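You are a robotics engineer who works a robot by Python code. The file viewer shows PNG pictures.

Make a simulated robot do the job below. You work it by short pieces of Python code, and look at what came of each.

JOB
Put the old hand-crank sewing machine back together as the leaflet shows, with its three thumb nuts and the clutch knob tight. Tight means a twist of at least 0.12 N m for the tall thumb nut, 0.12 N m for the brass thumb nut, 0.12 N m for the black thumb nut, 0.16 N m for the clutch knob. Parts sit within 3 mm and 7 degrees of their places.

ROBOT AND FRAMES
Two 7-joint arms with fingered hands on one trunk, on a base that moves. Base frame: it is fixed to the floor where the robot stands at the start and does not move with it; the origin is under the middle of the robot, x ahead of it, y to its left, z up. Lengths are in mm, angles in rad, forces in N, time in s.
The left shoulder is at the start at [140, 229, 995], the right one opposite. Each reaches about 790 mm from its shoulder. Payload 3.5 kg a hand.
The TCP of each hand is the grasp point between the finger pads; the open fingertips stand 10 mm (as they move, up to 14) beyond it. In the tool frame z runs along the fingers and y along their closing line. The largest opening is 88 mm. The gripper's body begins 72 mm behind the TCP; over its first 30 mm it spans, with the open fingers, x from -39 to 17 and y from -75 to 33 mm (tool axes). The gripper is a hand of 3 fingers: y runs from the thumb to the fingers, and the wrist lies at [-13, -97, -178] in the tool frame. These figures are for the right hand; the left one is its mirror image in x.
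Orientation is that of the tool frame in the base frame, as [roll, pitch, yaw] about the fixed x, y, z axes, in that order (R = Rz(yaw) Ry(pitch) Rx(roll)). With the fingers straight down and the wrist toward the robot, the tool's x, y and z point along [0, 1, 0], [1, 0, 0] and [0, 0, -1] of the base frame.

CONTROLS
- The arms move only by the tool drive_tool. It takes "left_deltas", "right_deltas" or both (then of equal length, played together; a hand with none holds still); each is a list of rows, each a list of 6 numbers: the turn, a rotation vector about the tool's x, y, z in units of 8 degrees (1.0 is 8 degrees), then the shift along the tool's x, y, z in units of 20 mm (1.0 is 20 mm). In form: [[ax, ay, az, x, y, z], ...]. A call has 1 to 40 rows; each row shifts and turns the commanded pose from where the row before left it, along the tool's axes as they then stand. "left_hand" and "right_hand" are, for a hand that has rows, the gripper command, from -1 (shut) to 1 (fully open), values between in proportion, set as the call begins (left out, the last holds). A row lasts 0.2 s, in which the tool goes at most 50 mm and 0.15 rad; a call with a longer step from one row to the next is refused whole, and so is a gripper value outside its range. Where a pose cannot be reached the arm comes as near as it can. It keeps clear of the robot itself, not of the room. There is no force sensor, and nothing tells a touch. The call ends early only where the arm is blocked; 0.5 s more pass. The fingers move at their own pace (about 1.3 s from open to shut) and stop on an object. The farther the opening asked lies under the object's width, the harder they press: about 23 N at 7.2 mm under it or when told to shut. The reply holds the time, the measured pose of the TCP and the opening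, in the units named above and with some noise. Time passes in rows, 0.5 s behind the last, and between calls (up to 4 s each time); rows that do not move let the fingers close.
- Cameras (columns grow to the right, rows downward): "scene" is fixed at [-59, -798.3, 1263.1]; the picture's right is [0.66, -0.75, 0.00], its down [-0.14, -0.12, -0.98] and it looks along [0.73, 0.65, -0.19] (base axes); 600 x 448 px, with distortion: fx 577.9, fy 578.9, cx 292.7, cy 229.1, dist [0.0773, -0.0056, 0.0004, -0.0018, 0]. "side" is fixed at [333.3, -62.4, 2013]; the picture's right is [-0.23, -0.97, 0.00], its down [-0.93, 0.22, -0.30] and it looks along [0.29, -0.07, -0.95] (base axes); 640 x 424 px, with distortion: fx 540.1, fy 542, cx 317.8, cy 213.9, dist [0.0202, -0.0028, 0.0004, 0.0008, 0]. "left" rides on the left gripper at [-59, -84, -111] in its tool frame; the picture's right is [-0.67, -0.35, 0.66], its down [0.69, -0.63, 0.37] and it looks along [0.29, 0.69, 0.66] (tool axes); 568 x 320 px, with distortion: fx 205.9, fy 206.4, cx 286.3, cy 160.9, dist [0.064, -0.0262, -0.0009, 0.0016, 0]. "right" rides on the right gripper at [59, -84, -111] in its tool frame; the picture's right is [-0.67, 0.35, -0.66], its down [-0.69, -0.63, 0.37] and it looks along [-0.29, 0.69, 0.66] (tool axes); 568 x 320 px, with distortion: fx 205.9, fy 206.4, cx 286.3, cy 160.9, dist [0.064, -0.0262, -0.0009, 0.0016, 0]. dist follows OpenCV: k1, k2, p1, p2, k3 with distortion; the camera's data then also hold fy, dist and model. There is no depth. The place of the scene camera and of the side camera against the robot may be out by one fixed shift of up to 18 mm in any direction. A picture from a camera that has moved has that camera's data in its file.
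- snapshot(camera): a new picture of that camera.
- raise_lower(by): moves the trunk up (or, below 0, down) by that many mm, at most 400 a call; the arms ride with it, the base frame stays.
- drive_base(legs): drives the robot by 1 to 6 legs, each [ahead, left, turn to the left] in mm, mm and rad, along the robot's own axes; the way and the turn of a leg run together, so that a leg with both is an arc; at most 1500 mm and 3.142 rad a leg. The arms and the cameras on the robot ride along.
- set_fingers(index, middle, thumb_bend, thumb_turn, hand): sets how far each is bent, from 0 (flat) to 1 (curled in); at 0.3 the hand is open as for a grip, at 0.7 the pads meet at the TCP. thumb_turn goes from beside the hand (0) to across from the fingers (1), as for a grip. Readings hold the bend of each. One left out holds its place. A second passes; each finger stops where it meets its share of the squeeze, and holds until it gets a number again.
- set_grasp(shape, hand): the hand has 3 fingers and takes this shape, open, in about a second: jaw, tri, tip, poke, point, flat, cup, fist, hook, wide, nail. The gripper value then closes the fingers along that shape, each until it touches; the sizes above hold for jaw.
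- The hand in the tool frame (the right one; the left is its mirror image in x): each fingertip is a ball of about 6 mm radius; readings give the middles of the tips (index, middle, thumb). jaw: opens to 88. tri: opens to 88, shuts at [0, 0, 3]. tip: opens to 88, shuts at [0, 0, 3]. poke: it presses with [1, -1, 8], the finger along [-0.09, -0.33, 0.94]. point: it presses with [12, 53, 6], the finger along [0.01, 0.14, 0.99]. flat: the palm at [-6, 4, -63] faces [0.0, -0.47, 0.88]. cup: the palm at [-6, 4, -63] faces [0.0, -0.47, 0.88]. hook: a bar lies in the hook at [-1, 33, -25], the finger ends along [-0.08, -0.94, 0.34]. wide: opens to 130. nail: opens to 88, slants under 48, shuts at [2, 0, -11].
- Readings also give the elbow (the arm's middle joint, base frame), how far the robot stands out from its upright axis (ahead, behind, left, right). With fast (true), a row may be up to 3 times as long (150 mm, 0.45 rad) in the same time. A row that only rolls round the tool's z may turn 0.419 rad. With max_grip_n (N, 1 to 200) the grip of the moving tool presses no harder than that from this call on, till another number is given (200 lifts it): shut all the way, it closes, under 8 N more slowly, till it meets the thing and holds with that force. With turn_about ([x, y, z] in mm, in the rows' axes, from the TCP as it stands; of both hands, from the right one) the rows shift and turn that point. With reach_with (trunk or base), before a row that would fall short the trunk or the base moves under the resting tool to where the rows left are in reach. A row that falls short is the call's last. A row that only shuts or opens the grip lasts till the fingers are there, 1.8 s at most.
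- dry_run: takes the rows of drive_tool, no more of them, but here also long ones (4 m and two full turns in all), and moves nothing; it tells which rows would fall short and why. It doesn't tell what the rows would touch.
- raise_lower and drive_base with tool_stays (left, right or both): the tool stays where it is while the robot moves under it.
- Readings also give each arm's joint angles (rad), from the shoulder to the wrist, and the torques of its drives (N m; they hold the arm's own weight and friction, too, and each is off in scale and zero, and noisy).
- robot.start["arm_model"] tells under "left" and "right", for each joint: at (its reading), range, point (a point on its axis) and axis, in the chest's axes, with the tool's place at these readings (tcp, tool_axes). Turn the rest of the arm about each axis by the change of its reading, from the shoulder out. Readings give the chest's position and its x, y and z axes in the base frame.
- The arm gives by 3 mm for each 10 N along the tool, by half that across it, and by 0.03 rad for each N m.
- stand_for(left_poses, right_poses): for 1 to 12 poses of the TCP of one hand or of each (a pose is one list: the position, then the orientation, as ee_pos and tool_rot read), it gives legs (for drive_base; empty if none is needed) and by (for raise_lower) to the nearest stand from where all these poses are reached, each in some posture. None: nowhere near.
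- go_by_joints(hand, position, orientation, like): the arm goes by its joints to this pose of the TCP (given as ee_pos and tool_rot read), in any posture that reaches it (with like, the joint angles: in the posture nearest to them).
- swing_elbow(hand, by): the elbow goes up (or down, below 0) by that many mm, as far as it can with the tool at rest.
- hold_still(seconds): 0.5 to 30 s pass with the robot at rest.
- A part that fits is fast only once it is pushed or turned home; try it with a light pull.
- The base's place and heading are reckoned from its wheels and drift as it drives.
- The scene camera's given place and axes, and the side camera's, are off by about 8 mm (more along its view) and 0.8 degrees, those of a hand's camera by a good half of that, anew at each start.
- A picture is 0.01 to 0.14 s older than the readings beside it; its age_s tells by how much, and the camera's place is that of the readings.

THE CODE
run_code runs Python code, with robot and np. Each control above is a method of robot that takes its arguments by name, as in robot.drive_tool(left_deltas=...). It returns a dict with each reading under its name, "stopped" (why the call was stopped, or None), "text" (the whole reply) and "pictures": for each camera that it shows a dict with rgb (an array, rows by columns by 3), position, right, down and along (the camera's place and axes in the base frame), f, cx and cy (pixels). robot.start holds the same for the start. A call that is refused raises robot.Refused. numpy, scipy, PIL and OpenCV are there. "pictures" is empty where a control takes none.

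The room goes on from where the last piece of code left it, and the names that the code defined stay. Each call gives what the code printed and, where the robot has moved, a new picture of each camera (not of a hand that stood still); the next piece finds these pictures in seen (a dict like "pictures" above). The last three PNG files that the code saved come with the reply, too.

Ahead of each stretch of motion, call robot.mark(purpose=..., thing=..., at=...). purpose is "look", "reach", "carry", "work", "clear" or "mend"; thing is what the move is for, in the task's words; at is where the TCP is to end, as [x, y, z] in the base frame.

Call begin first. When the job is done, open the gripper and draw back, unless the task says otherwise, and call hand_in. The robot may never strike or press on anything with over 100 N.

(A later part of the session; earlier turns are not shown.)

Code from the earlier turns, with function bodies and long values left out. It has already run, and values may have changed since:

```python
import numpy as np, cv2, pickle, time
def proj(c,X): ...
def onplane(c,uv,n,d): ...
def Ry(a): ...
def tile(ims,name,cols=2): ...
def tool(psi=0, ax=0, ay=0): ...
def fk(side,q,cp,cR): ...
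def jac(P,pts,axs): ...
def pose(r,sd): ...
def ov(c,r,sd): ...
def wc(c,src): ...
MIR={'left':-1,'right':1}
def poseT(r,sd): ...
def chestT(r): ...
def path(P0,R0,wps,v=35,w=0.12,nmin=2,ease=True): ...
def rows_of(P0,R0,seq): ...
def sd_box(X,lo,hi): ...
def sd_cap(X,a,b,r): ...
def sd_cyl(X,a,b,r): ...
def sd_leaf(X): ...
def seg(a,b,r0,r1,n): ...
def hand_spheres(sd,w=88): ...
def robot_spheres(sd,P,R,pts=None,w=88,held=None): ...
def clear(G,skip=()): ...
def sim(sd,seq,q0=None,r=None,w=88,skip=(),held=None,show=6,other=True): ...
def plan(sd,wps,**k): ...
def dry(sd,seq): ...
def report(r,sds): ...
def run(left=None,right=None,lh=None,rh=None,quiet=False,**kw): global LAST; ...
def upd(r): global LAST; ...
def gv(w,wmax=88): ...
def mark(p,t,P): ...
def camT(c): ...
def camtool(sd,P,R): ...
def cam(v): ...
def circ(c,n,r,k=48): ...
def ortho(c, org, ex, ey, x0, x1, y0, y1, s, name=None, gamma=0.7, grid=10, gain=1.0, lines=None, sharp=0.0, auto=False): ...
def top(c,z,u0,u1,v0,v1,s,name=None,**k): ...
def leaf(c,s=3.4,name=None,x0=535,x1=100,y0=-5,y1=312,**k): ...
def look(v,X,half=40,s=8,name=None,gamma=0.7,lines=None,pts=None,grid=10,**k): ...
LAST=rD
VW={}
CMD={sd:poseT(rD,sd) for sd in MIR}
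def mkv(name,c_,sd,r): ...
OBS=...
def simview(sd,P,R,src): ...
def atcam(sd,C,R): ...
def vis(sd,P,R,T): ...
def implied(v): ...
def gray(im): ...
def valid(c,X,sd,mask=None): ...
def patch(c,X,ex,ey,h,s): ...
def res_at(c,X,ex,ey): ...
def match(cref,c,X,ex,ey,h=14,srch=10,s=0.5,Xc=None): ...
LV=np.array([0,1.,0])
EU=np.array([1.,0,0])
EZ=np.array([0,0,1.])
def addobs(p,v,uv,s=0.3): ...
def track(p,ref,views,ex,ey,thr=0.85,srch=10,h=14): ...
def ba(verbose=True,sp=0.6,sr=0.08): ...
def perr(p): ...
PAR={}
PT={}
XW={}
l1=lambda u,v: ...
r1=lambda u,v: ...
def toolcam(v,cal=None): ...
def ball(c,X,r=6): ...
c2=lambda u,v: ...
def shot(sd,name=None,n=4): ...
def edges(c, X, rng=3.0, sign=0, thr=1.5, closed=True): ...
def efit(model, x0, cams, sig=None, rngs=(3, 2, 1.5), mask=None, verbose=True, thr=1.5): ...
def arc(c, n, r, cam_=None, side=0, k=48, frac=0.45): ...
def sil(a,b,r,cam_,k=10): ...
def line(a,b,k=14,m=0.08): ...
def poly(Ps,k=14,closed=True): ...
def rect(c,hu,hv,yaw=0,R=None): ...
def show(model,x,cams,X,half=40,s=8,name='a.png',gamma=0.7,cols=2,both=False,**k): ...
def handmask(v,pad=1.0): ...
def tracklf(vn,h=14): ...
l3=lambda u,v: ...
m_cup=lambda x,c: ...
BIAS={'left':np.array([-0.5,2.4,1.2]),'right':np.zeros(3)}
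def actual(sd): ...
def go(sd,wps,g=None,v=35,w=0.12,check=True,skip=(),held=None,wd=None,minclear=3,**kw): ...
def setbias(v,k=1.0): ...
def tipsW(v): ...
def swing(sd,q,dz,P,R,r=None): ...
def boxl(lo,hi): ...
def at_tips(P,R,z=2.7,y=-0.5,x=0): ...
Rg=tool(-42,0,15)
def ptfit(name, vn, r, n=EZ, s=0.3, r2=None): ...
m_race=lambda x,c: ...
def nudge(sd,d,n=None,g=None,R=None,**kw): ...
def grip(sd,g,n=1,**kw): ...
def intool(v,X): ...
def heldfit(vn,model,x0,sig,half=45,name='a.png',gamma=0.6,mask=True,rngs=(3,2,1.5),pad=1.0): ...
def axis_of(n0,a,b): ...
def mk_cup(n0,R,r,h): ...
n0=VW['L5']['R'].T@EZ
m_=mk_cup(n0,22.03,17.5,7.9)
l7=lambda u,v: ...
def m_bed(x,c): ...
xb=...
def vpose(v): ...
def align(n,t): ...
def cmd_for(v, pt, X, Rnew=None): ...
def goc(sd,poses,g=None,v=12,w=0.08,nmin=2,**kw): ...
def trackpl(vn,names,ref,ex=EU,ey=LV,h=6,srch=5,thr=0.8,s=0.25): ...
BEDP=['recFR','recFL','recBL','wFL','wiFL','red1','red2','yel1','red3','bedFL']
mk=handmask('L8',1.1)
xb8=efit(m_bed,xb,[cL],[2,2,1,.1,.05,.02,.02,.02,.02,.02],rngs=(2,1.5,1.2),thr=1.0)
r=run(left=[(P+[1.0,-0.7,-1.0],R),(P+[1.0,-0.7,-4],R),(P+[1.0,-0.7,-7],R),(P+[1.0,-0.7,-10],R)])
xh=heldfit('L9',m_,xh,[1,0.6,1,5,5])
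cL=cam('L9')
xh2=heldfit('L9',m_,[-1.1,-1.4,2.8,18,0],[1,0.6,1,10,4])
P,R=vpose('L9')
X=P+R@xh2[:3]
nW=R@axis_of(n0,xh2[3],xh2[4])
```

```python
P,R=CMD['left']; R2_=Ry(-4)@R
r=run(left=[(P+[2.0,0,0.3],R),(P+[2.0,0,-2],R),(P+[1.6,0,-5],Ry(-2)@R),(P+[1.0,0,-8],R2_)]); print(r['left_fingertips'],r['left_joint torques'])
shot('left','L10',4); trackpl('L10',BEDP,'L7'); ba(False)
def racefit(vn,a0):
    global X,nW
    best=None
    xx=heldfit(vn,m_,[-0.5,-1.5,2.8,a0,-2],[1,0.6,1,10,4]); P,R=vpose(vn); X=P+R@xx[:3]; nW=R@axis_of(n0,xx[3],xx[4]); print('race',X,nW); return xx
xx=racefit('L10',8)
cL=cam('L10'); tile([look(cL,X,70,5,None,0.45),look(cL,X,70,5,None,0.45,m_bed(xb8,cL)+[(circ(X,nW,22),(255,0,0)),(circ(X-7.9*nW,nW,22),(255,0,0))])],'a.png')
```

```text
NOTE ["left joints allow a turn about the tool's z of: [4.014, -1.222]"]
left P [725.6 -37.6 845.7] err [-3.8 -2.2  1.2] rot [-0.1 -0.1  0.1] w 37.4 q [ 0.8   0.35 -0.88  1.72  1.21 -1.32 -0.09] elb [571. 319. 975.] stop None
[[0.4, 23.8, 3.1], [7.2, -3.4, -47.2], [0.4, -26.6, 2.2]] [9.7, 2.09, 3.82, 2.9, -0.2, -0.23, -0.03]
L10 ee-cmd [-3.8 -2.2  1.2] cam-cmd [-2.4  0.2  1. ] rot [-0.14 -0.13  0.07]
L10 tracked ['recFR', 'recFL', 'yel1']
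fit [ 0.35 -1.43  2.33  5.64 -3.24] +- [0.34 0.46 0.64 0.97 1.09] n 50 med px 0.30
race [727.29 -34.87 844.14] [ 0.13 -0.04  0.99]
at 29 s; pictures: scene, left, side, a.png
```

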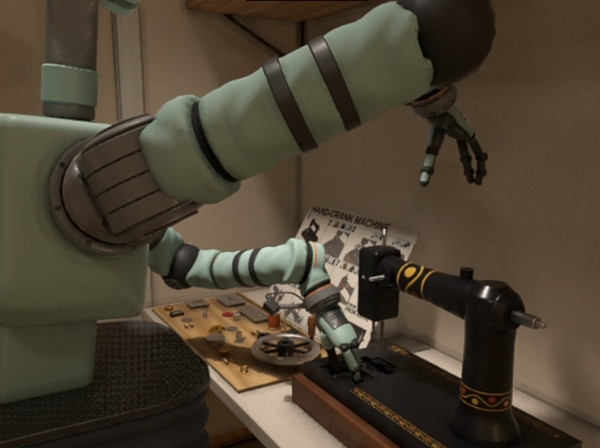

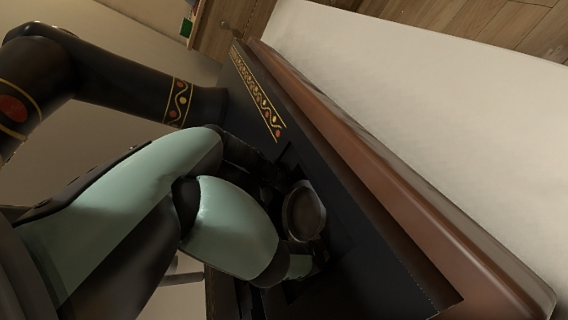

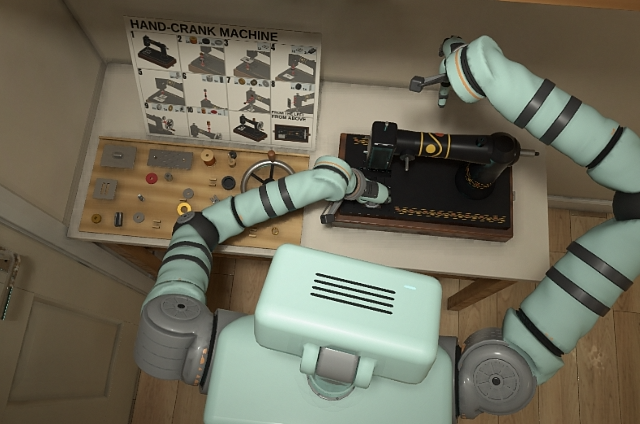

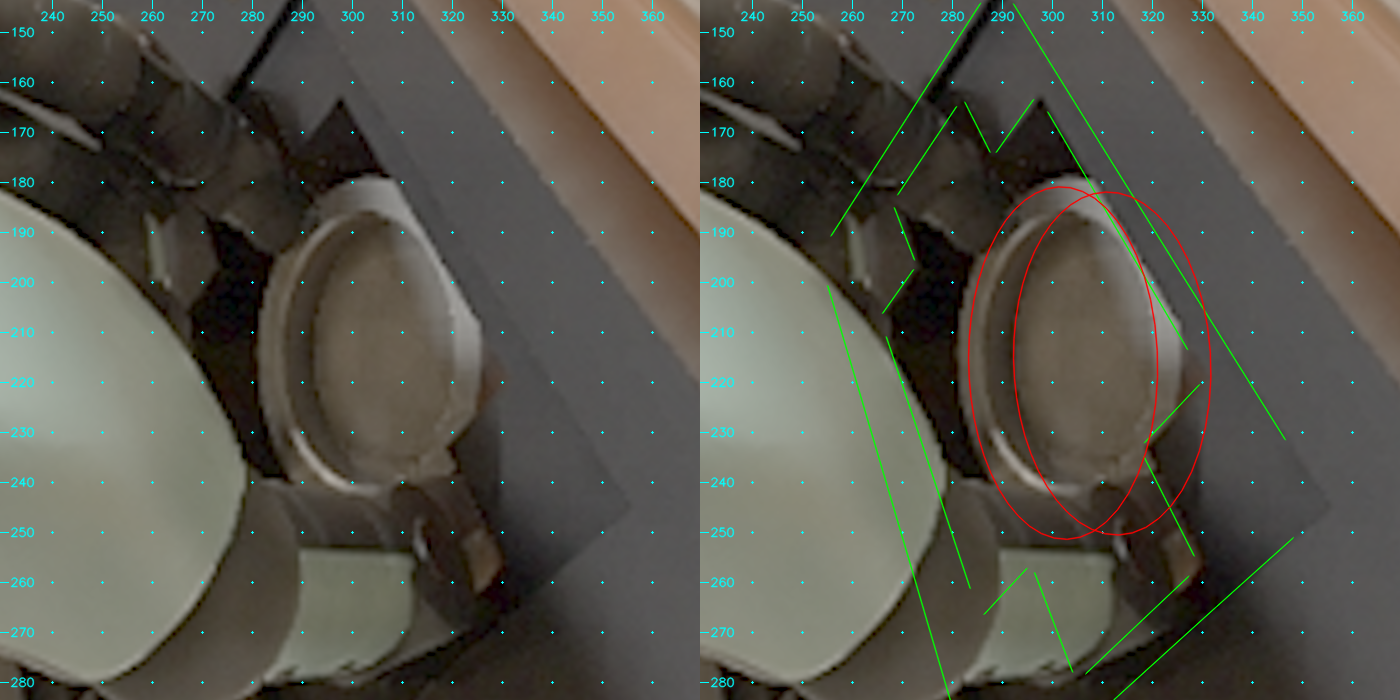

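```python
def wellmask(vn,pad=1.1):
    c=cam(vn); m=np.zeros((320,568),np.uint8); u,v,z,yaw,dz,hw,hr,wr=xb8[:8]
    pts=[np.array([u+a,v+b,z-dz]) for a,b in ((-hw,-hw),(-wr,-hw),(-wr,-hr),(wr,-hr),(wr,-hw),(hw,-hw),(hw,hw),(wr,hw),(wr,hr),(-wr,hr),(-wr,hw),(-hw,hw))]
    cv2.fillPoly(m,[proj(c,np.array(pts)).round().astype(np.int32)],1); m=cv2.erode(m,np.ones((3,3),np.uint8)); return (1-m)|handmask(vn,pad)
def mk_ring(R,r):
    return lambda x,c:[circ(x[:3],axis_of(EZ,x[3],x[4]),rr,72) for rr in (R,r)]
cL=cam('L10'); cL['mask']=wellmask('L10')
xx=efit(mk_ring(22.03,17.5),[726,-35,843,0,0],[cL],[1,1,3,5,5],rngs=(3,2,1.5),thr=1.0); show(mk_ring(22.03,17.5),xx,[cL],xx[:3],45,8,'a.png',0.45,both=True)
print(tipsW('L10'))
```

```text
fit [725.83 -35.15 843.39  -1.48   0.8 ] +- [0.62 0.73 0.85 1.18 1.07] n 52 med px 0.19
[[727.53 -60.11 843.8 ]
 [722.67 -32.11 893.88]
 [727.29  -9.7  843.87]]
at 29 s; pictures: a.png
```

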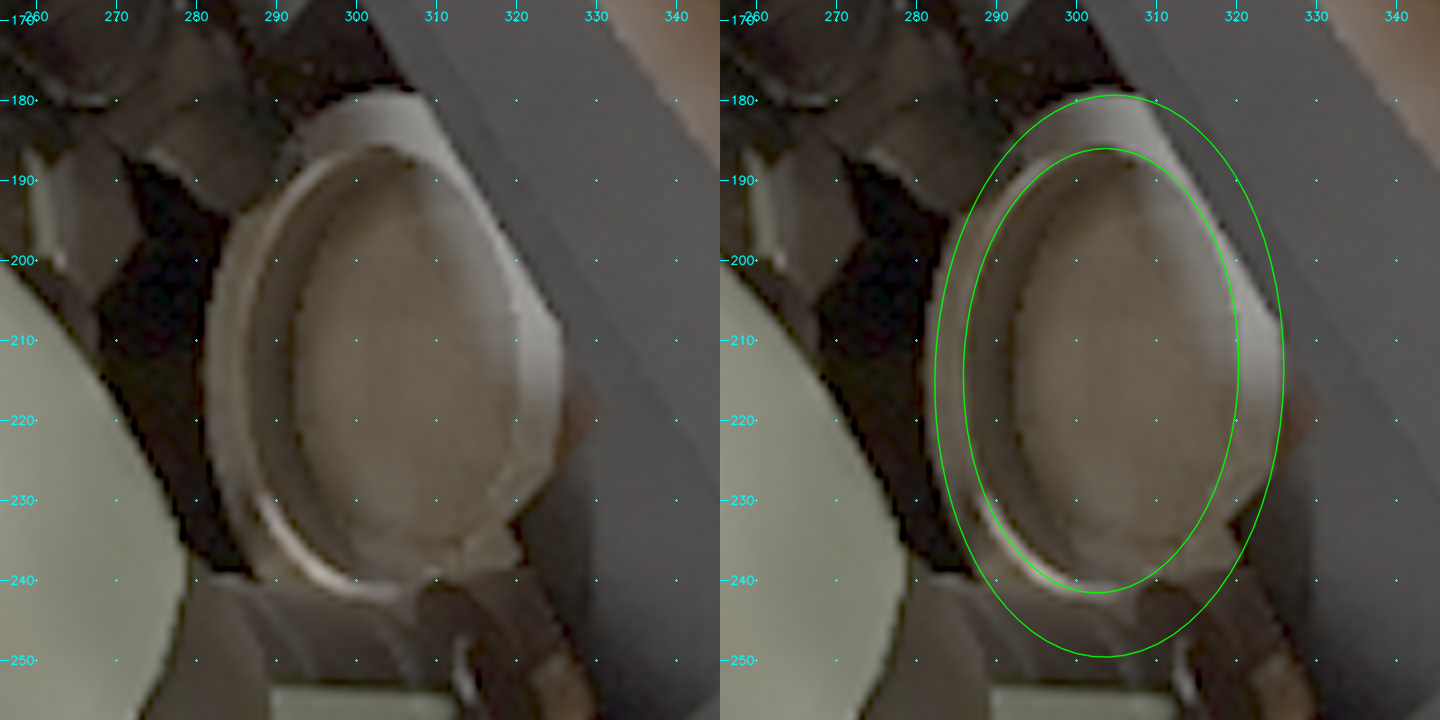

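```python
mark('work','press the hook race home',[726,-35,843])
r=nudge('left',[-1.0,0,-2.8],2); print(r['left_fingertips'],r['left_joint torques']); shot('left','L11'); trackpl('L11',BEDP,'L7'); ba(False)
cL=cam('L11'); cL['mask']=wellmask('L11')
xx=efit(mk_ring(22.03,17.5),xx,[cL],[1,1,3,5,5],rngs=(3,2,1.5),thr=1.0); show(mk_ring(22.03,17.5),xx,[cL],xx[:3],45,8,'a.png',0.45,both=True); print(tipsW('L11'))
```

```text
NOTE ["left joints allow a turn about the tool's z of: [4.014, -1.222]"]
left P [726.4 -36.4 844.8] err [-2.  -1.   3.1] rot [-0.3 -0.2  0.1] w 36.4 q [ 0.79  0.35 -0.89  1.72  1.2  -1.31 -0.1 ] elb [570. 317. 973.] stop None
[[0.2, 22.9, 3.0], [6.5, -1.7, -49.6], [-0.1, -27.3, 3.5]] [7.52, 2.73, 2.53, 0.91, -0.07, -0.43, -0.06]
L11 ee-cmd [-2.  -1.   3.1] cam-cmd [-1.8 -0.7  3.2] rot [-0.21 -0.2   0.22]
L11 tracked ['recFR', 'recFL', 'yel1']
fit [725.99 -34.88 841.97  -1.02   0.18] +- [0.64 0.74 0.86 1.36 1.25] n 41 med px 0.15
[[726.89 -58.93 842.53]
 [720.88 -33.43 894.74]
 [726.55  -8.74 841.11]]
at 30 s; pictures: scene, side, a.png
```

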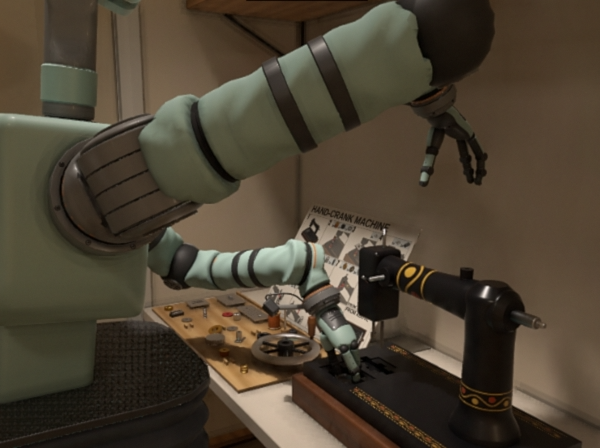

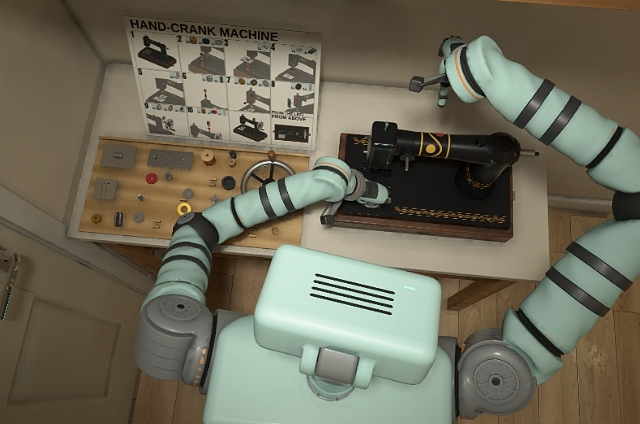

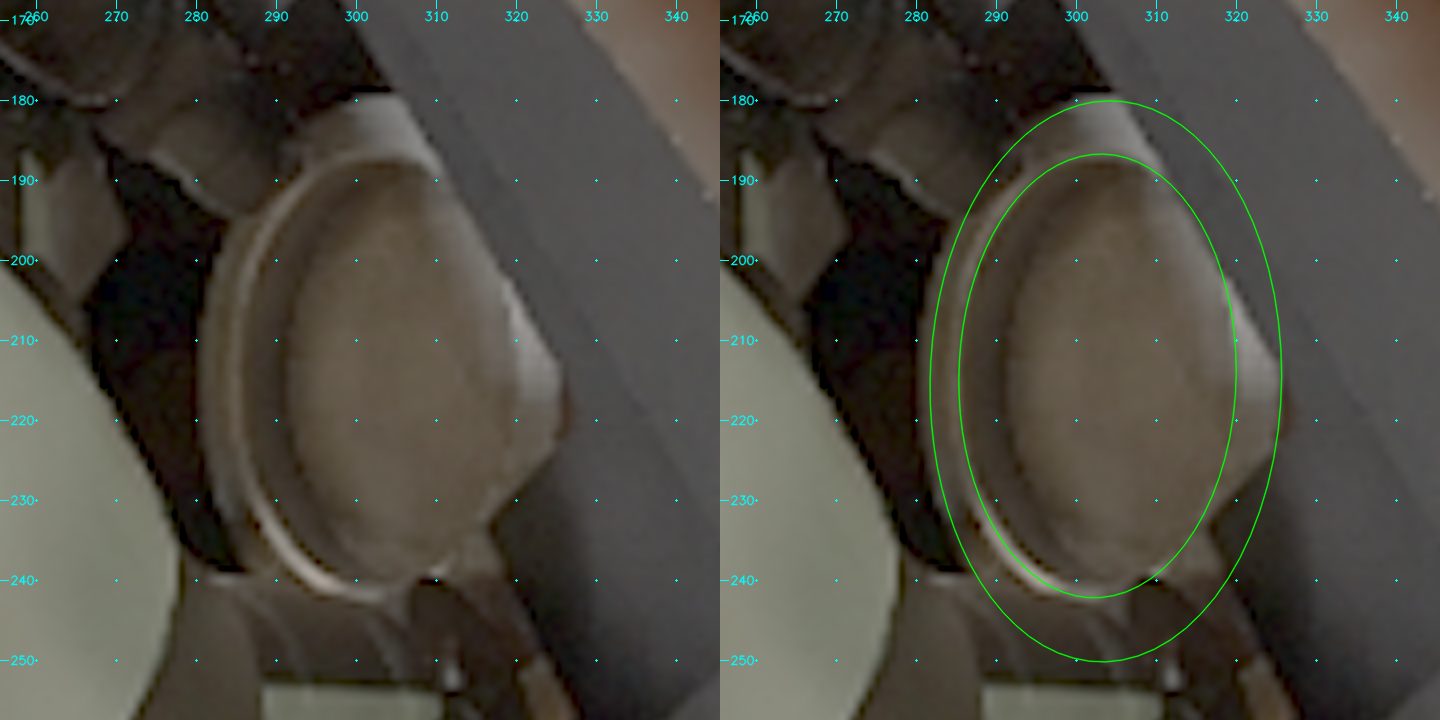

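```python
def wrench(r0,r1,sd):
    cp,cR=chestT(r1); p,A,pts,axs=fk(sd,r1[sd+'_joint angles'],cp,cR); J=jac(p,pts,axs); d=np.array(r1[sd+'_joint torques'])-np.array(r0[sd+'_joint torques'])
    W=1/np.array([.4,.4,.3,.3,.12,.12,.08]); return -np.linalg.lstsq((J[:3].T/1000)*W[:,None],d*W,rcond=None)[0]
print('force on hand',wrench(VW['L9']['r'],VW['L11']['r'],'left'))
mark('clear','hook race',[722,-35,880])
r=grip('left',gv(46.5),max_grip_n=10)
r=nudge('left',[-3,0,32],4); shot('left','L12',6); trackpl('L12',BEDP,'L7'); ba(False)
cL=cam('L12'); cL['mask']=wellmask('L12')
xx=efit(mk_ring(22.03,17.5),xx,[cL],[1,1,3,5,5],rngs=(3,2,1.5),thr=1.0); show(mk_ring(22.03,17.5),xx,[cL],xx[:3],45,8,'a.png',0.45,both=True)
```

```text
force on hand [-2.23 -0.01  8.53]
NOTE ["left joints allow a turn about the tool's z of: [4.014, -1.222]"]
left P [725.7 -37.7 846.9] err [-2.7 -2.3  5.2] rot [-0.6 -0.3  0.2] w 48.0 q [ 0.79  0.35 -0.88  1.72  1.21 -1.31 -0.1 ] elb [570. 317. 973.] stop None
tips [[-0.1, 25.1, 1.8], [6.5, -1.7, -49.6], [1.9, -27.2, 2.1]] [0.53, 1.0, 0.4, 1.0]
NOTE ["left joints allow a turn about the tool's z of: [4.189, -1.396]"]
left P [723.6 -36.9 873.8] err [-1.8 -1.5  0.1] rot [-0.1 -0.2  0.1] w 38.3 q [ 0.83  0.36 -0.86  1.78  1.25 -1.4  -0.02] elb [579. 318. 981.] stop None
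L12 ee-cmd [-1.8 -1.5  0.1] cam-cmd [-1.9 -0.1 -0.8] rot [-0.13 -0.13  0.15]
L12 tracked ['recFR', 'recFL', 'recBL', 'red3']
fit [725.53 -34.97 840.74  -5.38  -1.24] +- [0.64 0.7  1.06 1.71 1.44] n 51 med px 0.42
at 33 s; pictures: scene, left, side, a.png
```

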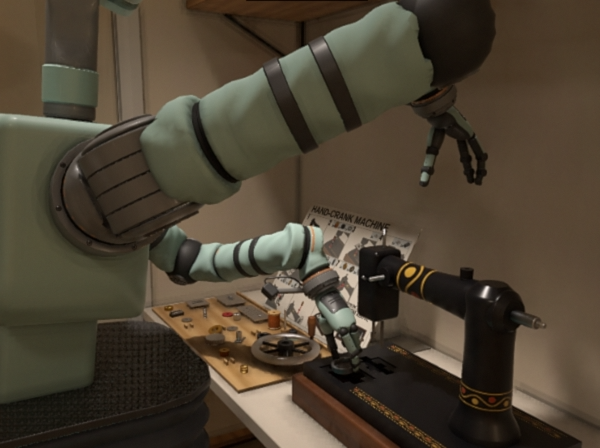

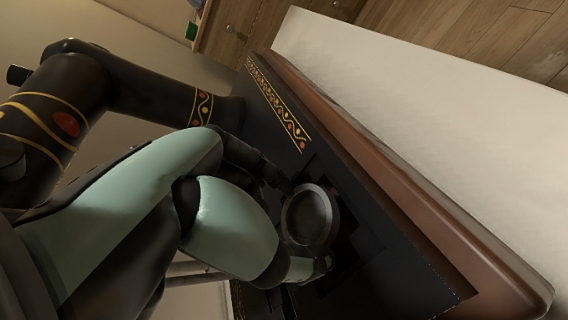

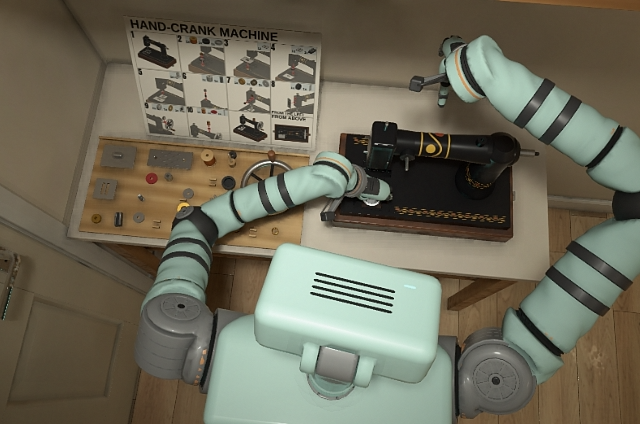

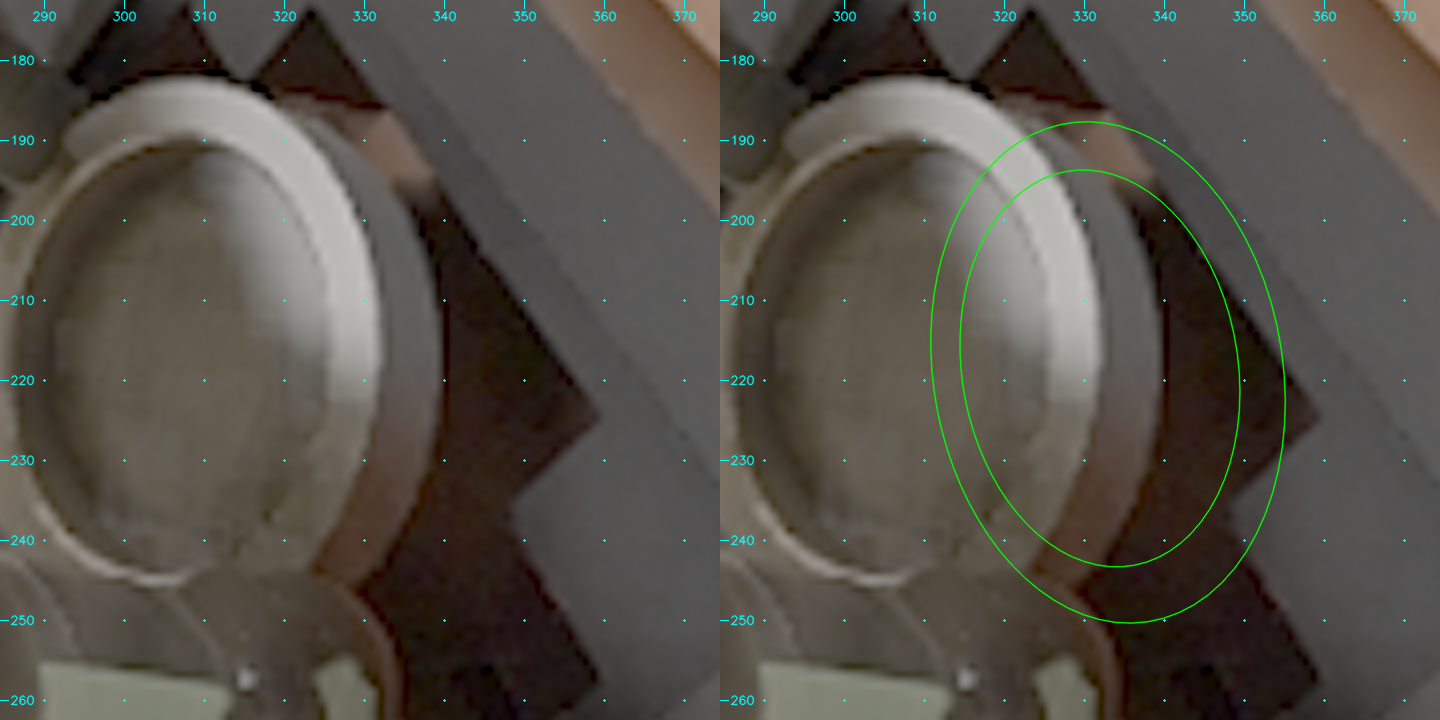

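```python
print(LAST['left_fingertips'],LAST['left_bend'])
xh=heldfit('L12',m_,[-1.5,-2,4,-6,0],[2,1,2,8,5]); P,R=vpose('L12'); X=P+R@xh[:3]; nW=R@axis_of(n0,xh[3],xh[4]); print('race',X,nW); print(tipsW('L12'))
```

```text
[[0.0, 21.1, 3.5], [6.3, -3.0, -45.3], [0.0, -31.4, 3.5]] [0.54, 0.98, 0.48, 1.0]
fit [-0.58 -2.48  5.21 -9.92 -0.61] +- [0.33 0.56 0.94 1.61 1.38] n 80 med px 0.26
race [724.46 -33.96 868.39] [-0.14  0.    0.99]
[[724.68 -57.51 870.55]
 [719.63 -32.67 919.12]
 [724.58  -5.02 869.73]]
at 33 s; pictures: a.png
```

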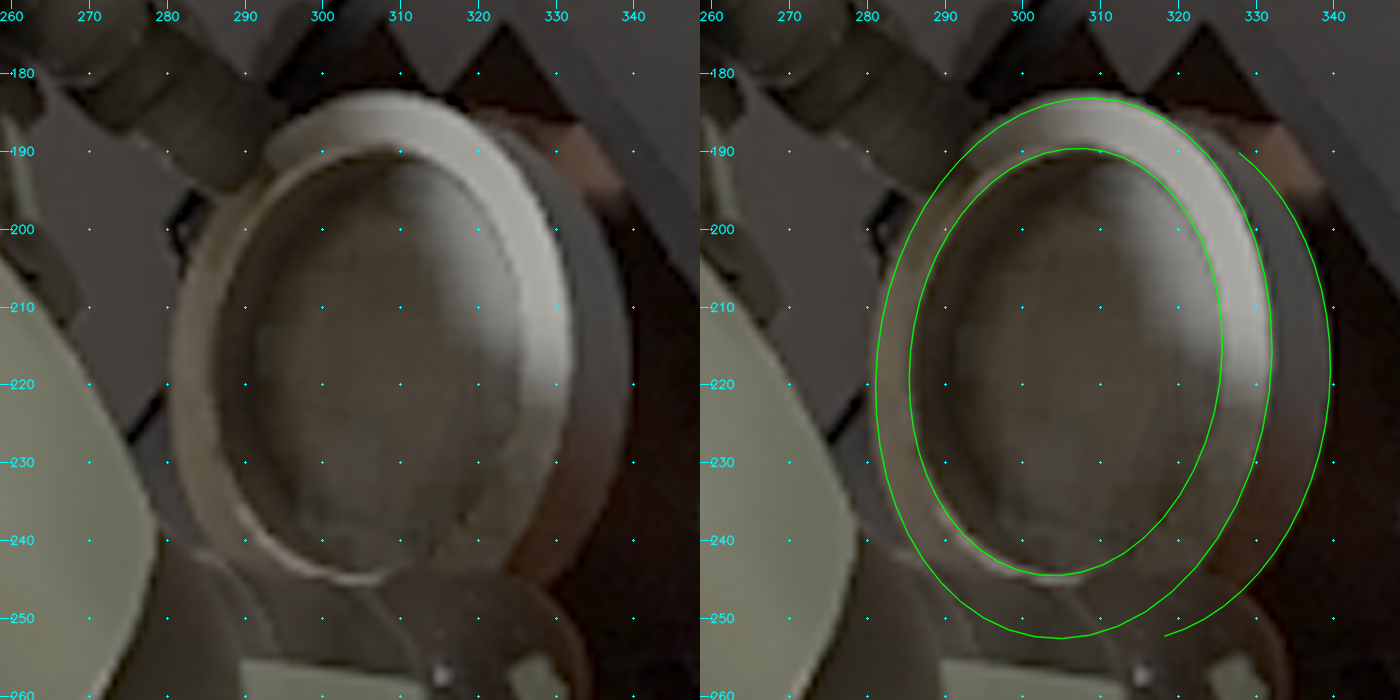

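```python
mark('mend','hook race into the bobbin well',[726,-35,850])
P,R=CMD['left']; d=np.array([725.8,-34.9,0])-[X[0],X[1],0]
r=run(left=[(P+d+[0,0,-z],R) for z in (4,8,11,14,17,20,23.5)]); print(r['left_fingertips'],wrench(VW['L9']['r'],r,'left'))
shot('left','L13',4); trackpl('L13',BEDP,'L7'); ba(False)
cL=cam('L13'); cL['mask']=wellmask('L13'); P,R=vpose('L13')
xx=efit(mk_ring(22.03,17.5),[*(P+R@xh[:3]),0,0],[cL],[1,1,3,8,8],rngs=(3,2,1.5),thr=1.0); show(mk_ring(22.03,17.5),xx,[cL],xx[:3],45,8,'a.png',0.45,both=True)
```

```text
NOTE ["left joints allow a turn about the tool's z of: [4.189, -1.222]"]
left P [723.2 -38.1 853.4] err [-3.5 -1.8  3.2] rot [-0.2 -0.2  0.2] w 44.1 q [ 0.8   0.34 -0.88  1.74  1.21 -1.34 -0.07] elb [574. 319. 976.] stop None
[[0.3, 28.1, 2.7], [7.1, -3.4, -40.1], [0.5, -29.9, 1.3]] [-1.3   1.73  1.6 ]
L13 ee-cmd [-3.5 -1.8  3.2] cam-cmd [-2.4  0.5  2.1] rot [-0.23 -0.09  0.22]
L13 tracked ['recFR', 'recFL', 'yel1']
fit [724.36 -33.85 845.68  -3.1    0.84] +- [0.7  0.76 0.9  1.38 1.62] n 42 med px 0.42
at 35 s; pictures: scene, left, side, a.png
```

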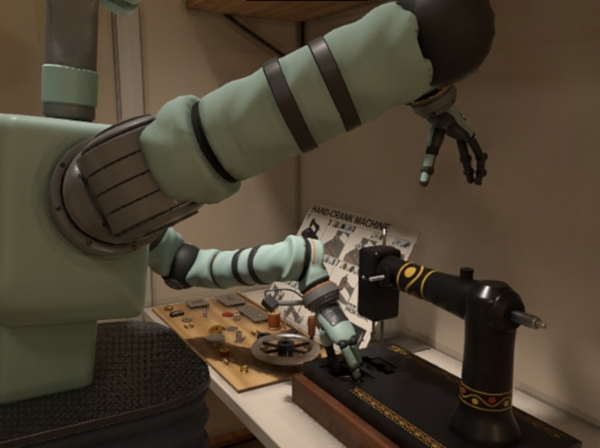

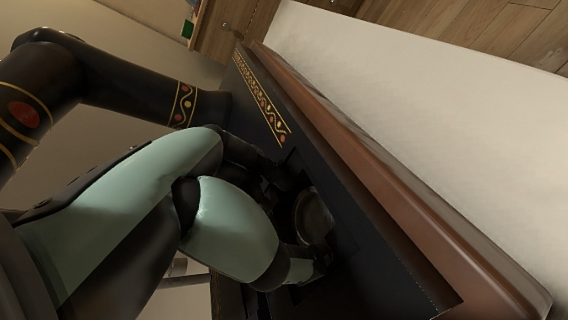

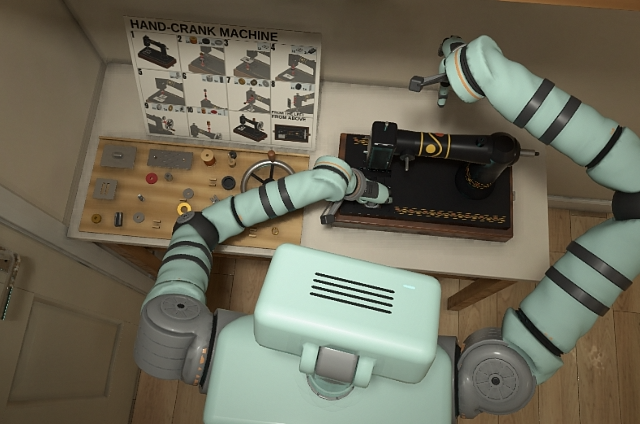

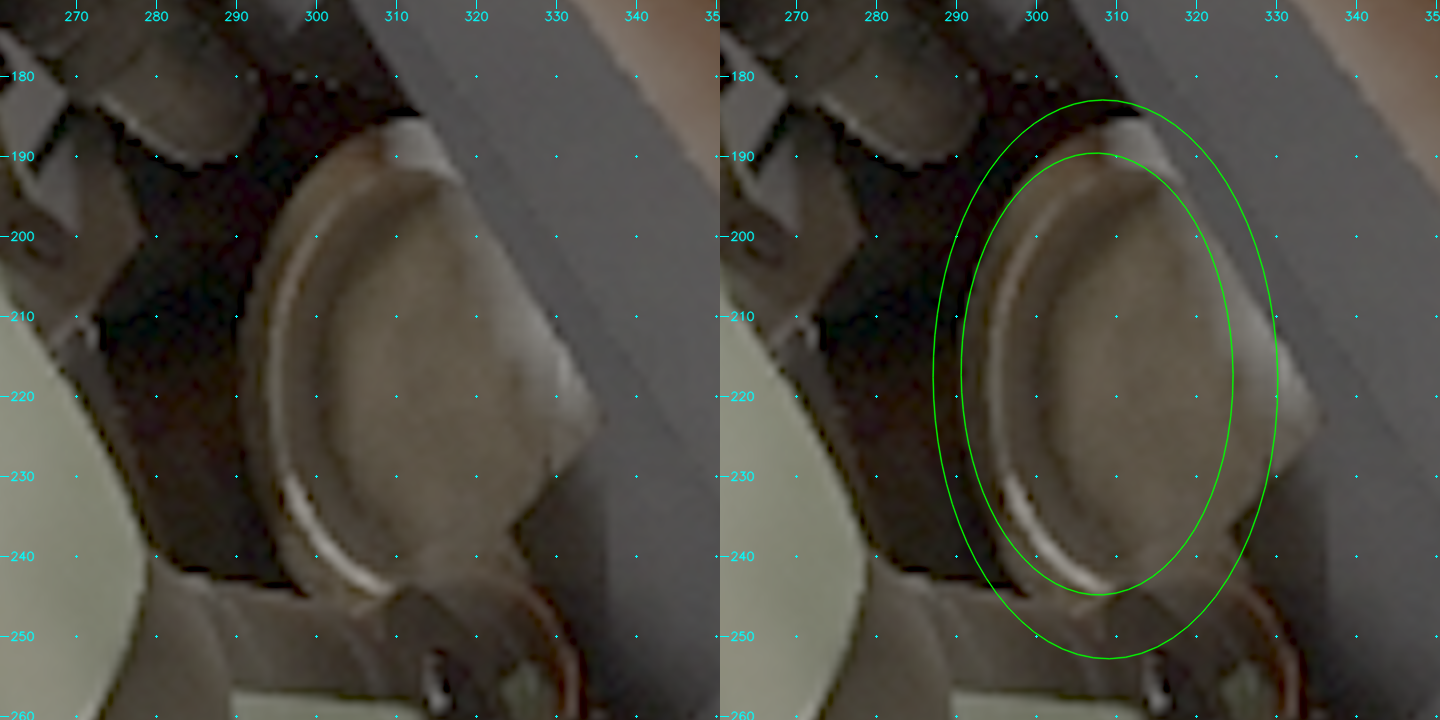

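```python
xx=efit(mk_ring(22.03,17.5),[725.6,-35,840.5,0,0],[cL],[1,1,3,8,8],rngs=(2,1.5),thr=1.0)
mark('clear','hook race',[720,-35,885])
r=nudge('left',[-4,0,32],3); shot('left','L14',6); trackpl('L14',BEDP,'L7'); ba(False)
cM=cam('L14'); cM['mask']=wellmask('L14'); cL=cam('L13'); cL['mask']=wellmask('L13')
xx=efit(mk_ring(22.03,17.5),xx,[cL,cM],[1,1,3,8,8],rngs=(2,1.5),thr=1.0); show(mk_ring(22.03,17.5),xx,[cL,cM],xx[:3],45,8,'a.png',0.45,both=True)
m_case=lambda x,c:[circ(x[:3],EZ,x[3]),circ(x[:3],EZ,x[4]),arc([x[0],x[1],x[5]],EZ,x[3],c,1,frac=0.35)]
cs_=[cam(n) for n in ('L3','L4','L6','L1')]
xc=efit(m_case,[*XW['case'],17,11.5,787],cs_); show(m_case,xc,cs_,xc[:3],[40,25,25,16],8,'b.png',0.6)
```

```text
fit [726.01 -34.65 839.72   1.09   0.48] +- [0.63 0.75 0.93 1.41 1.22] n 54 med px 0.17
NOTE ["left joints allow a turn about the tool's z of: [4.189, -1.396]"]
left P [718.7 -35.9 883.9] err [-4.   0.5  1.7] rot [-0.1 -0.2  0.1] w 46.1 q [ 0.84  0.37 -0.87  1.82  1.26 -1.42  0.02] elb [582. 321. 988.] stop None
L14 ee-cmd [-4.   0.5  1.7] cam-cmd [-3.9  0.8  2. ] rot [-0.1  -0.2   0.09]
L14 tracked ['recFR', 'recFL', 'recBL']
fit [726.25 -35.04 839.34   1.79   0.82] +- [0.43 0.34 0.58 0.85 0.81] n 155 med px 0.21
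fit [751.8  306.19 798.31  16.45  11.01 788.5 ] +- [0.18 0.14 0.17 0.09 0.11 0.23] n 475 med px 0.19
at 36 s; pictures: scene, left, side, a.png, b.png
```

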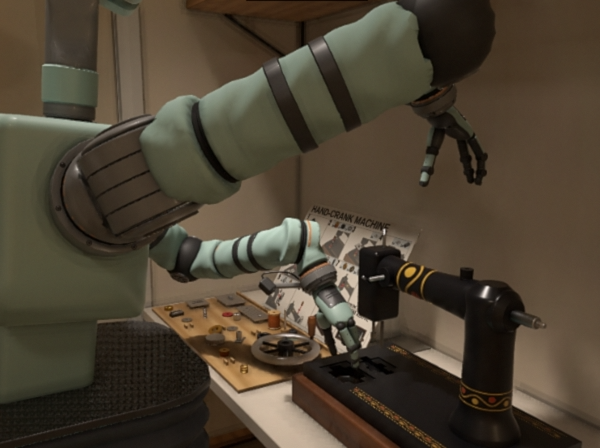

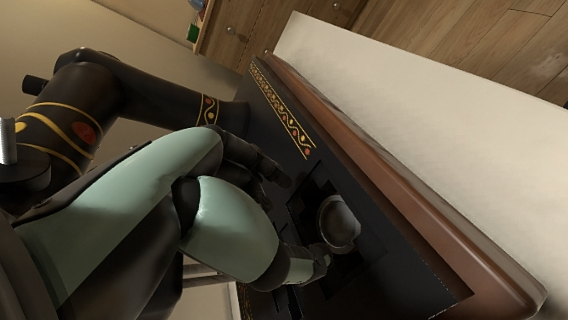

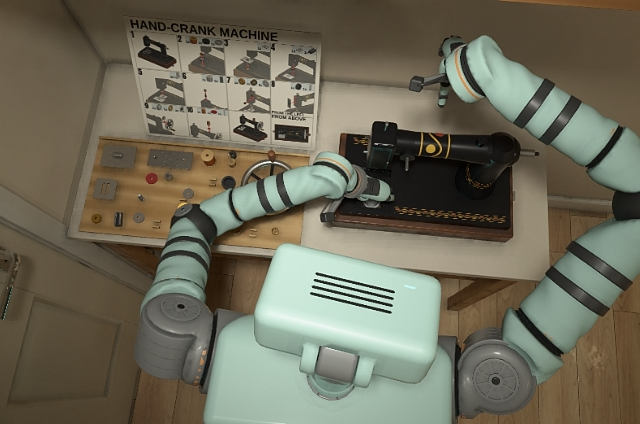

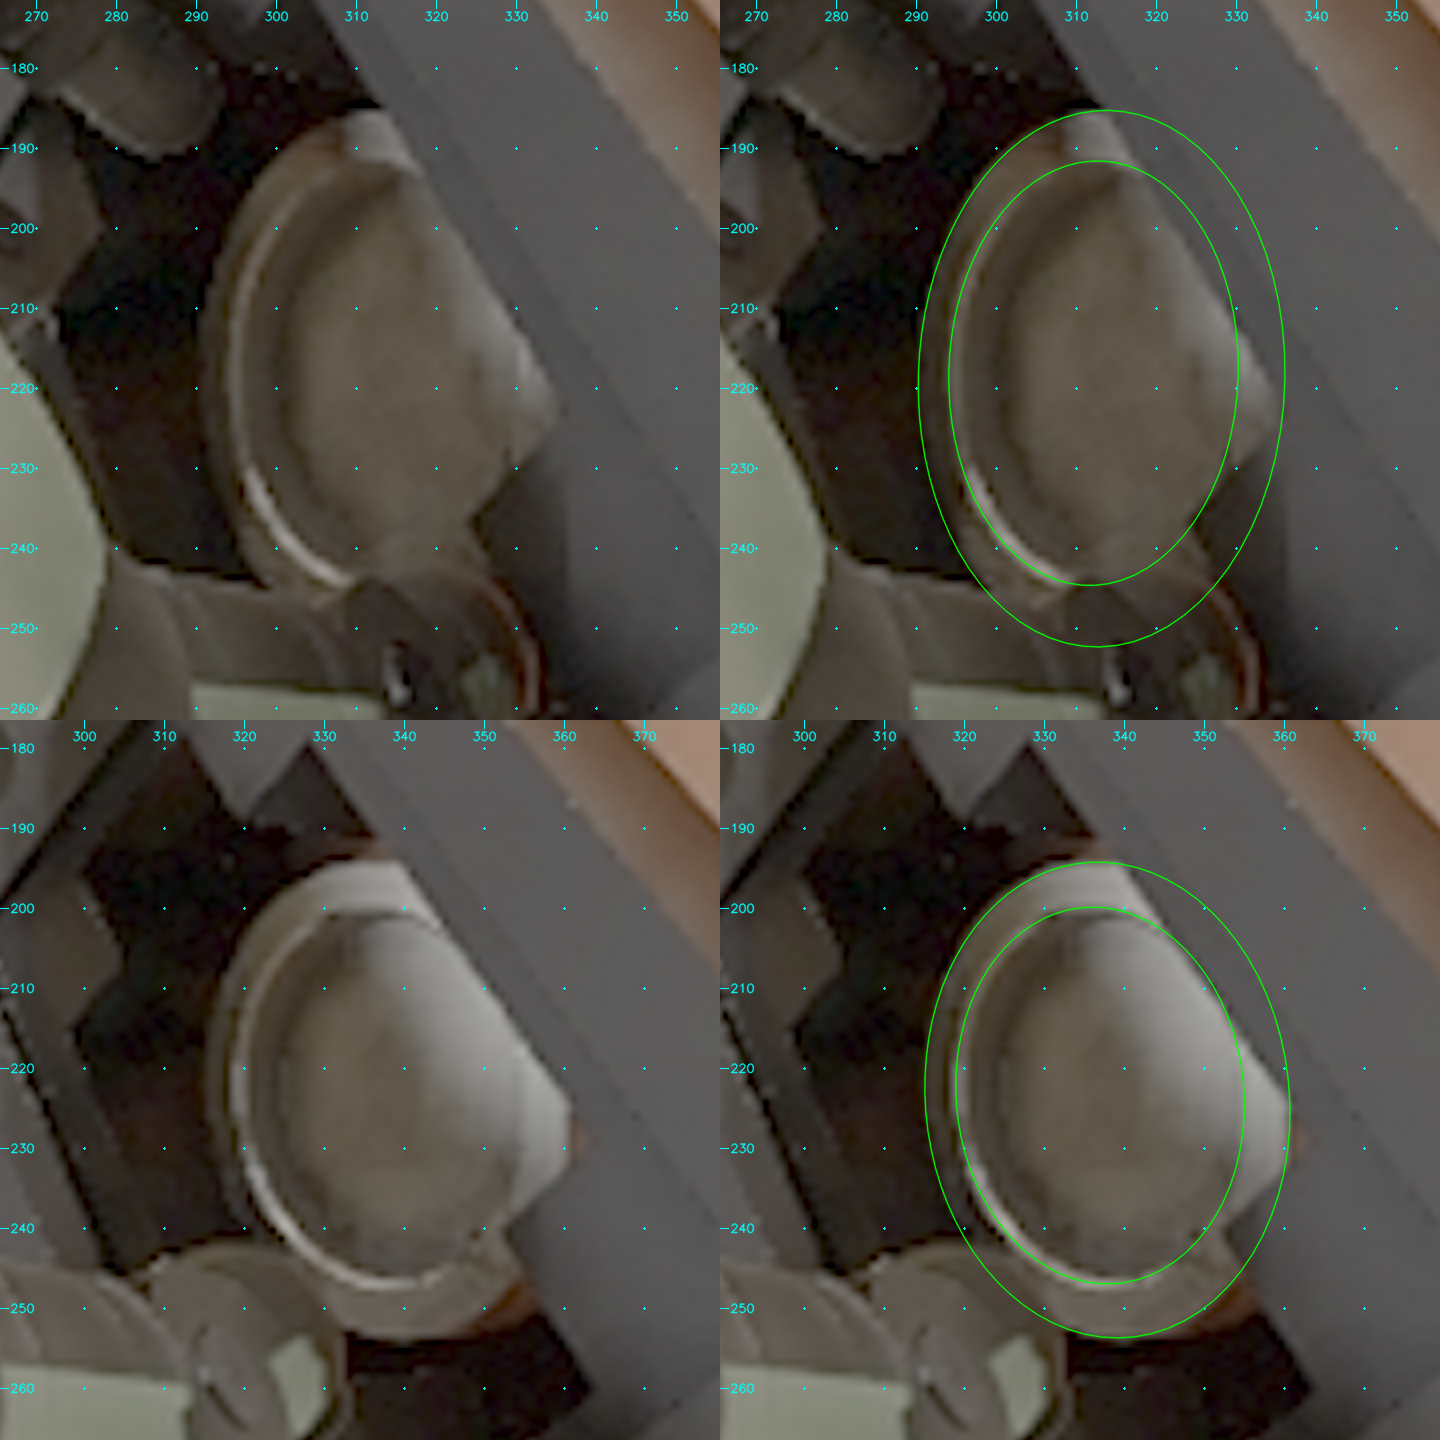

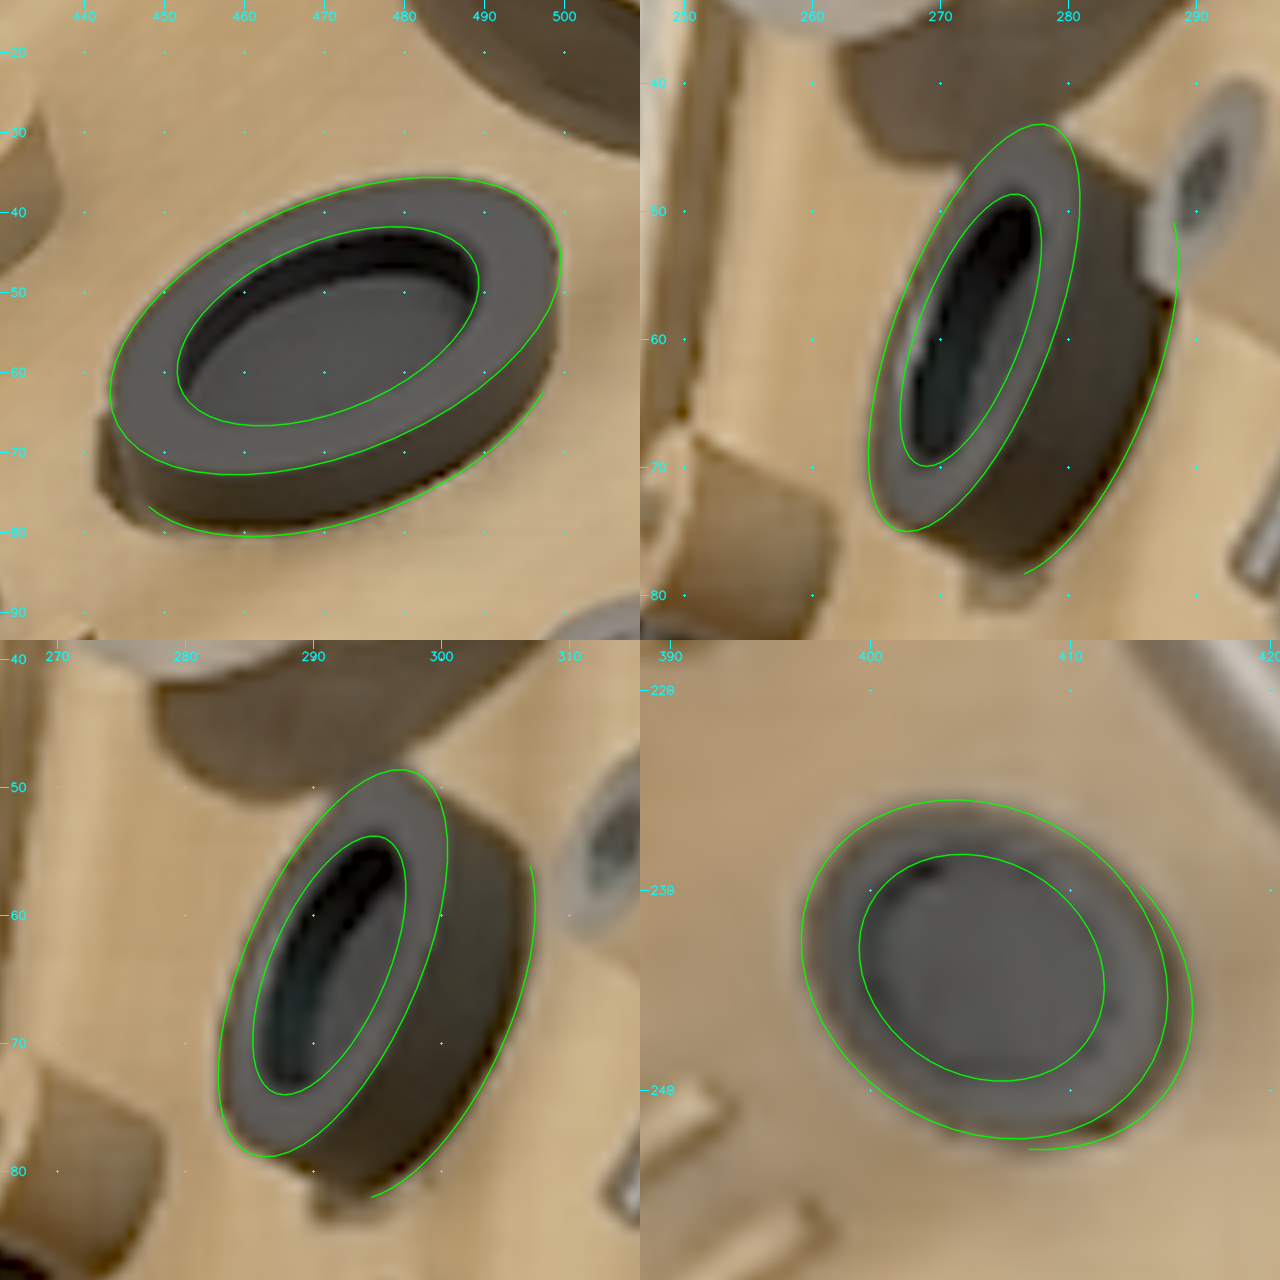

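```python
def cylobs(u,v,r,zt,zb=780): return lambda X:sd_cyl(X,[u,v,zb],[u,v,zt],r)
def boxobs(lo,hi): return lambda X:sd_box(X,lo,hi)
OBS['table']=boxobs([586,-462,745],[1058,675,787.5])
OBS.update(wheel=cylobs(749,206.5,67,816),whandle=lambda X:sd_cap(X,[808,206.5,800],[808,206.5,858],8),spool=cylobs(805,360.6,15,826),pin=lambda X:np.minimum(sd_cyl(X,[801,305,780],[801,305,803],8),sd_cap(X,[801,305,790],[801,305,845],3)),
 foot=lambda X:np.minimum(sd_cyl(X,[702,323,780],[702,323,812],8),sd_cap(X,[697,322,788],[715,338,788],8)),knob=cylobs(655,351,22,806),tnut=cylobs(752,452,9,804),spring=cylobs(690,505,6,815),tspring=cylobs(640,178,9,804),bobbin=cylobs(643,272,11,800),washer=cylobs(677,401,17,800),
 chock1=boxobs([741,337,780],[763,353,794]),chock2=boxobs([627,454,780],[645,471,794]),chock3=boxobs([627,224,780],[645,241,794]),chock4=boxobs([684,400,780],[703,418,794]),
 fplate=boxobs([778,404,780],[825,508,799]),slide=boxobs([772,545,780],[829,626,805]),nplate=boxobs([688,565,780],[740,617,799]),dog=boxobs([620,544,780],[656,562,799]),bnut=cylobs(636,604,11,795),blnut=cylobs(822,308,10,797))
def stand_pick(P,R,up=12): return at_tips(np.array(P)+[0,0,up],R,3.2,-0.8)
BIAS['left']=np.array([-2.0,0.3,1.5])
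Gc=stand_pick([xc[0],xc[1],xc[2]-2.2],Rg)
mark('reach','bobbin case (step 2)',Gc[0])
r=go('left',[([700,60,900],tool(-82,0,15)),([725,270,875],tool(-50,0,15)),(Gc[0]+[0,0,16],Rg),Gc],g=gv(44),v=40,wd=46)
if r:
    shot('left','L15'); tracklf('L15'); XW['case']=xc[:3].copy()
    for vn in ('L3','L4','L6','L15'): ptfit('case',vn,xc[3],r2=xc[4])
    ba(False); cs_=[cam(n) for n in ('L3','L6','L15')]; cs_[2]['mask']=handmask('L15'); xc=efit(m_case,xc,cs_); print(tipsW('L15'))
    c=cs_[2]; look(c,xc[:3],60,8,'a.png',0.6,m_case(xc,c)+[ball(c,t) for t in tipsW('L15')])
```

```text
left 11 rows ikerr 0.0 q [ 0.21  0.92 -0.42  1.98  0.97 -1.1   0.2 ] elbow [417. 502. 996.] | fingers/wheel -0@10, tips/wheel 6@10, fingers/foot 12@10, tips/pin 12@10
NOT RUN, too near: {('fingers', 'wheel'): (-0.4702301874303023, 10)}
at 36 s; pictures: none, as the robot has not moved
```

```python
def sd_torus(X,c,n,R,r):
    Y=X-np.array(c,float); n=np.array(n,float); h=Y@n; q=np.linalg.norm(Y-h[:,None]*n,axis=1)-R; return np.hypot(q,h)-r
OBS['wheel']=lambda X:np.minimum(sd_torus(X,[749,206.5,806],EZ,58,9),sd_cyl(X,[749,206.5,780],[749,206.5,817],17))
for ps in (-42,-30,-20,-10,0,15):
    G_=stand_pick([xc[0],xc[1],xc[2]-2.2],tool(ps,0,15),0); print(ps,sorted([(round(v,1),k) for k,v in clear(robot_spheres('left',*G_,None,43),('table',)).items()])[:3])
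Rc=tool(-28,0,15); Gc=stand_pick([xc[0],xc[1],xc[2]-2.2],Rc)
r=go('left',[([700,60,900],tool(-82,0,15)),([725,270,875],tool(-42,0,15)),(Gc[0]+[0,0,16],Rc),Gc],g=gv(43),v=40,wd=44)
if r:
    shot('left','L15'); tracklf('L15'); XW['case']=xc[:3].copy()
    for vn in ('L3','L4','L6','L15'): ptfit('case',vn,xc[3],r2=xc[4])
    ba(False); cs_=[cam(n) for n in ('L3','L6','L15')]; cs_[2]['mask']=handmask('L15'); xc=efit(m_case,xc,cs_); print(tipsW('L15'))
    c=cs_[2]; look(c,xc[:3],60,8,'a.png',0.6,m_case(xc,c)+[ball(c,t) for t in tipsW('L15')])
```

```text
-42 [(-1.3, ('fingers', 'wheel')), (8.9, ('fingers', 'foot')), (8.9, ('tips', 'wheel'))]
-30 [(4.7, ('fingers', 'wheel')), (5.1, ('fingers', 'pin')), (6.6, ('tips', 'pin'))]
-20 [(1.8, ('fingers', 'pin')), (5.2, ('tips', 'pin')), (7.4, ('fingers', 'foot'))]
-10 [(-2.7, ('fingers', 'pin')), (5.9, ('tips', 'pin')), (9.6, ('fingers', 'foot'))]
0 [(-1.5, ('fingers', 'pin')), (6.7, ('tips', 'pin')), (13.1, ('fingers', 'foot'))]
15 [(-4.8, ('fingers', 'pin')), (6.4, ('tips', 'pin')), (14.6, ('tips', 'chock1'))]
left 12 rows ikerr 0.0 q [ 0.21  0.86 -0.43  2.02  0.79 -1.27  0.55] elbow [418. 489. 981.] | fingers/pin 7@11, tips/pin 8@11, fingers/foot 10@11, fingers/wheel 10@11
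NOTE ["left joints allow a turn about the tool's z of: [4.712, -1.745]"]
left P [750.1 305.3 810.5] err [-4.1  0.6  0.8] rot [-0.  -0.2  0.1] w 41.8 q [ 0.19  0.84 -0.41  2.04  0.78 -1.28  0.55] elb [413. 489. 976.] stop None
L15 ee-cmd [-4.1  0.6  0.8] cam-cmd [-4.3  2.7 -0.5] rot [-0.08 -0.12  0.12]
L15 leaflet patches 45
fit [751.69 306.35 798.35  16.45  11.02 788.58] +- [0.16 0.09 0.16 0.09 0.11 0.22] n 354 med px 0.22
[[773.34 294.36 808.21]
 [745.61 305.07 849.83]
 [725.5  319.63 809.06]]
at 39 s; pictures: scene, left, side, a.png
```

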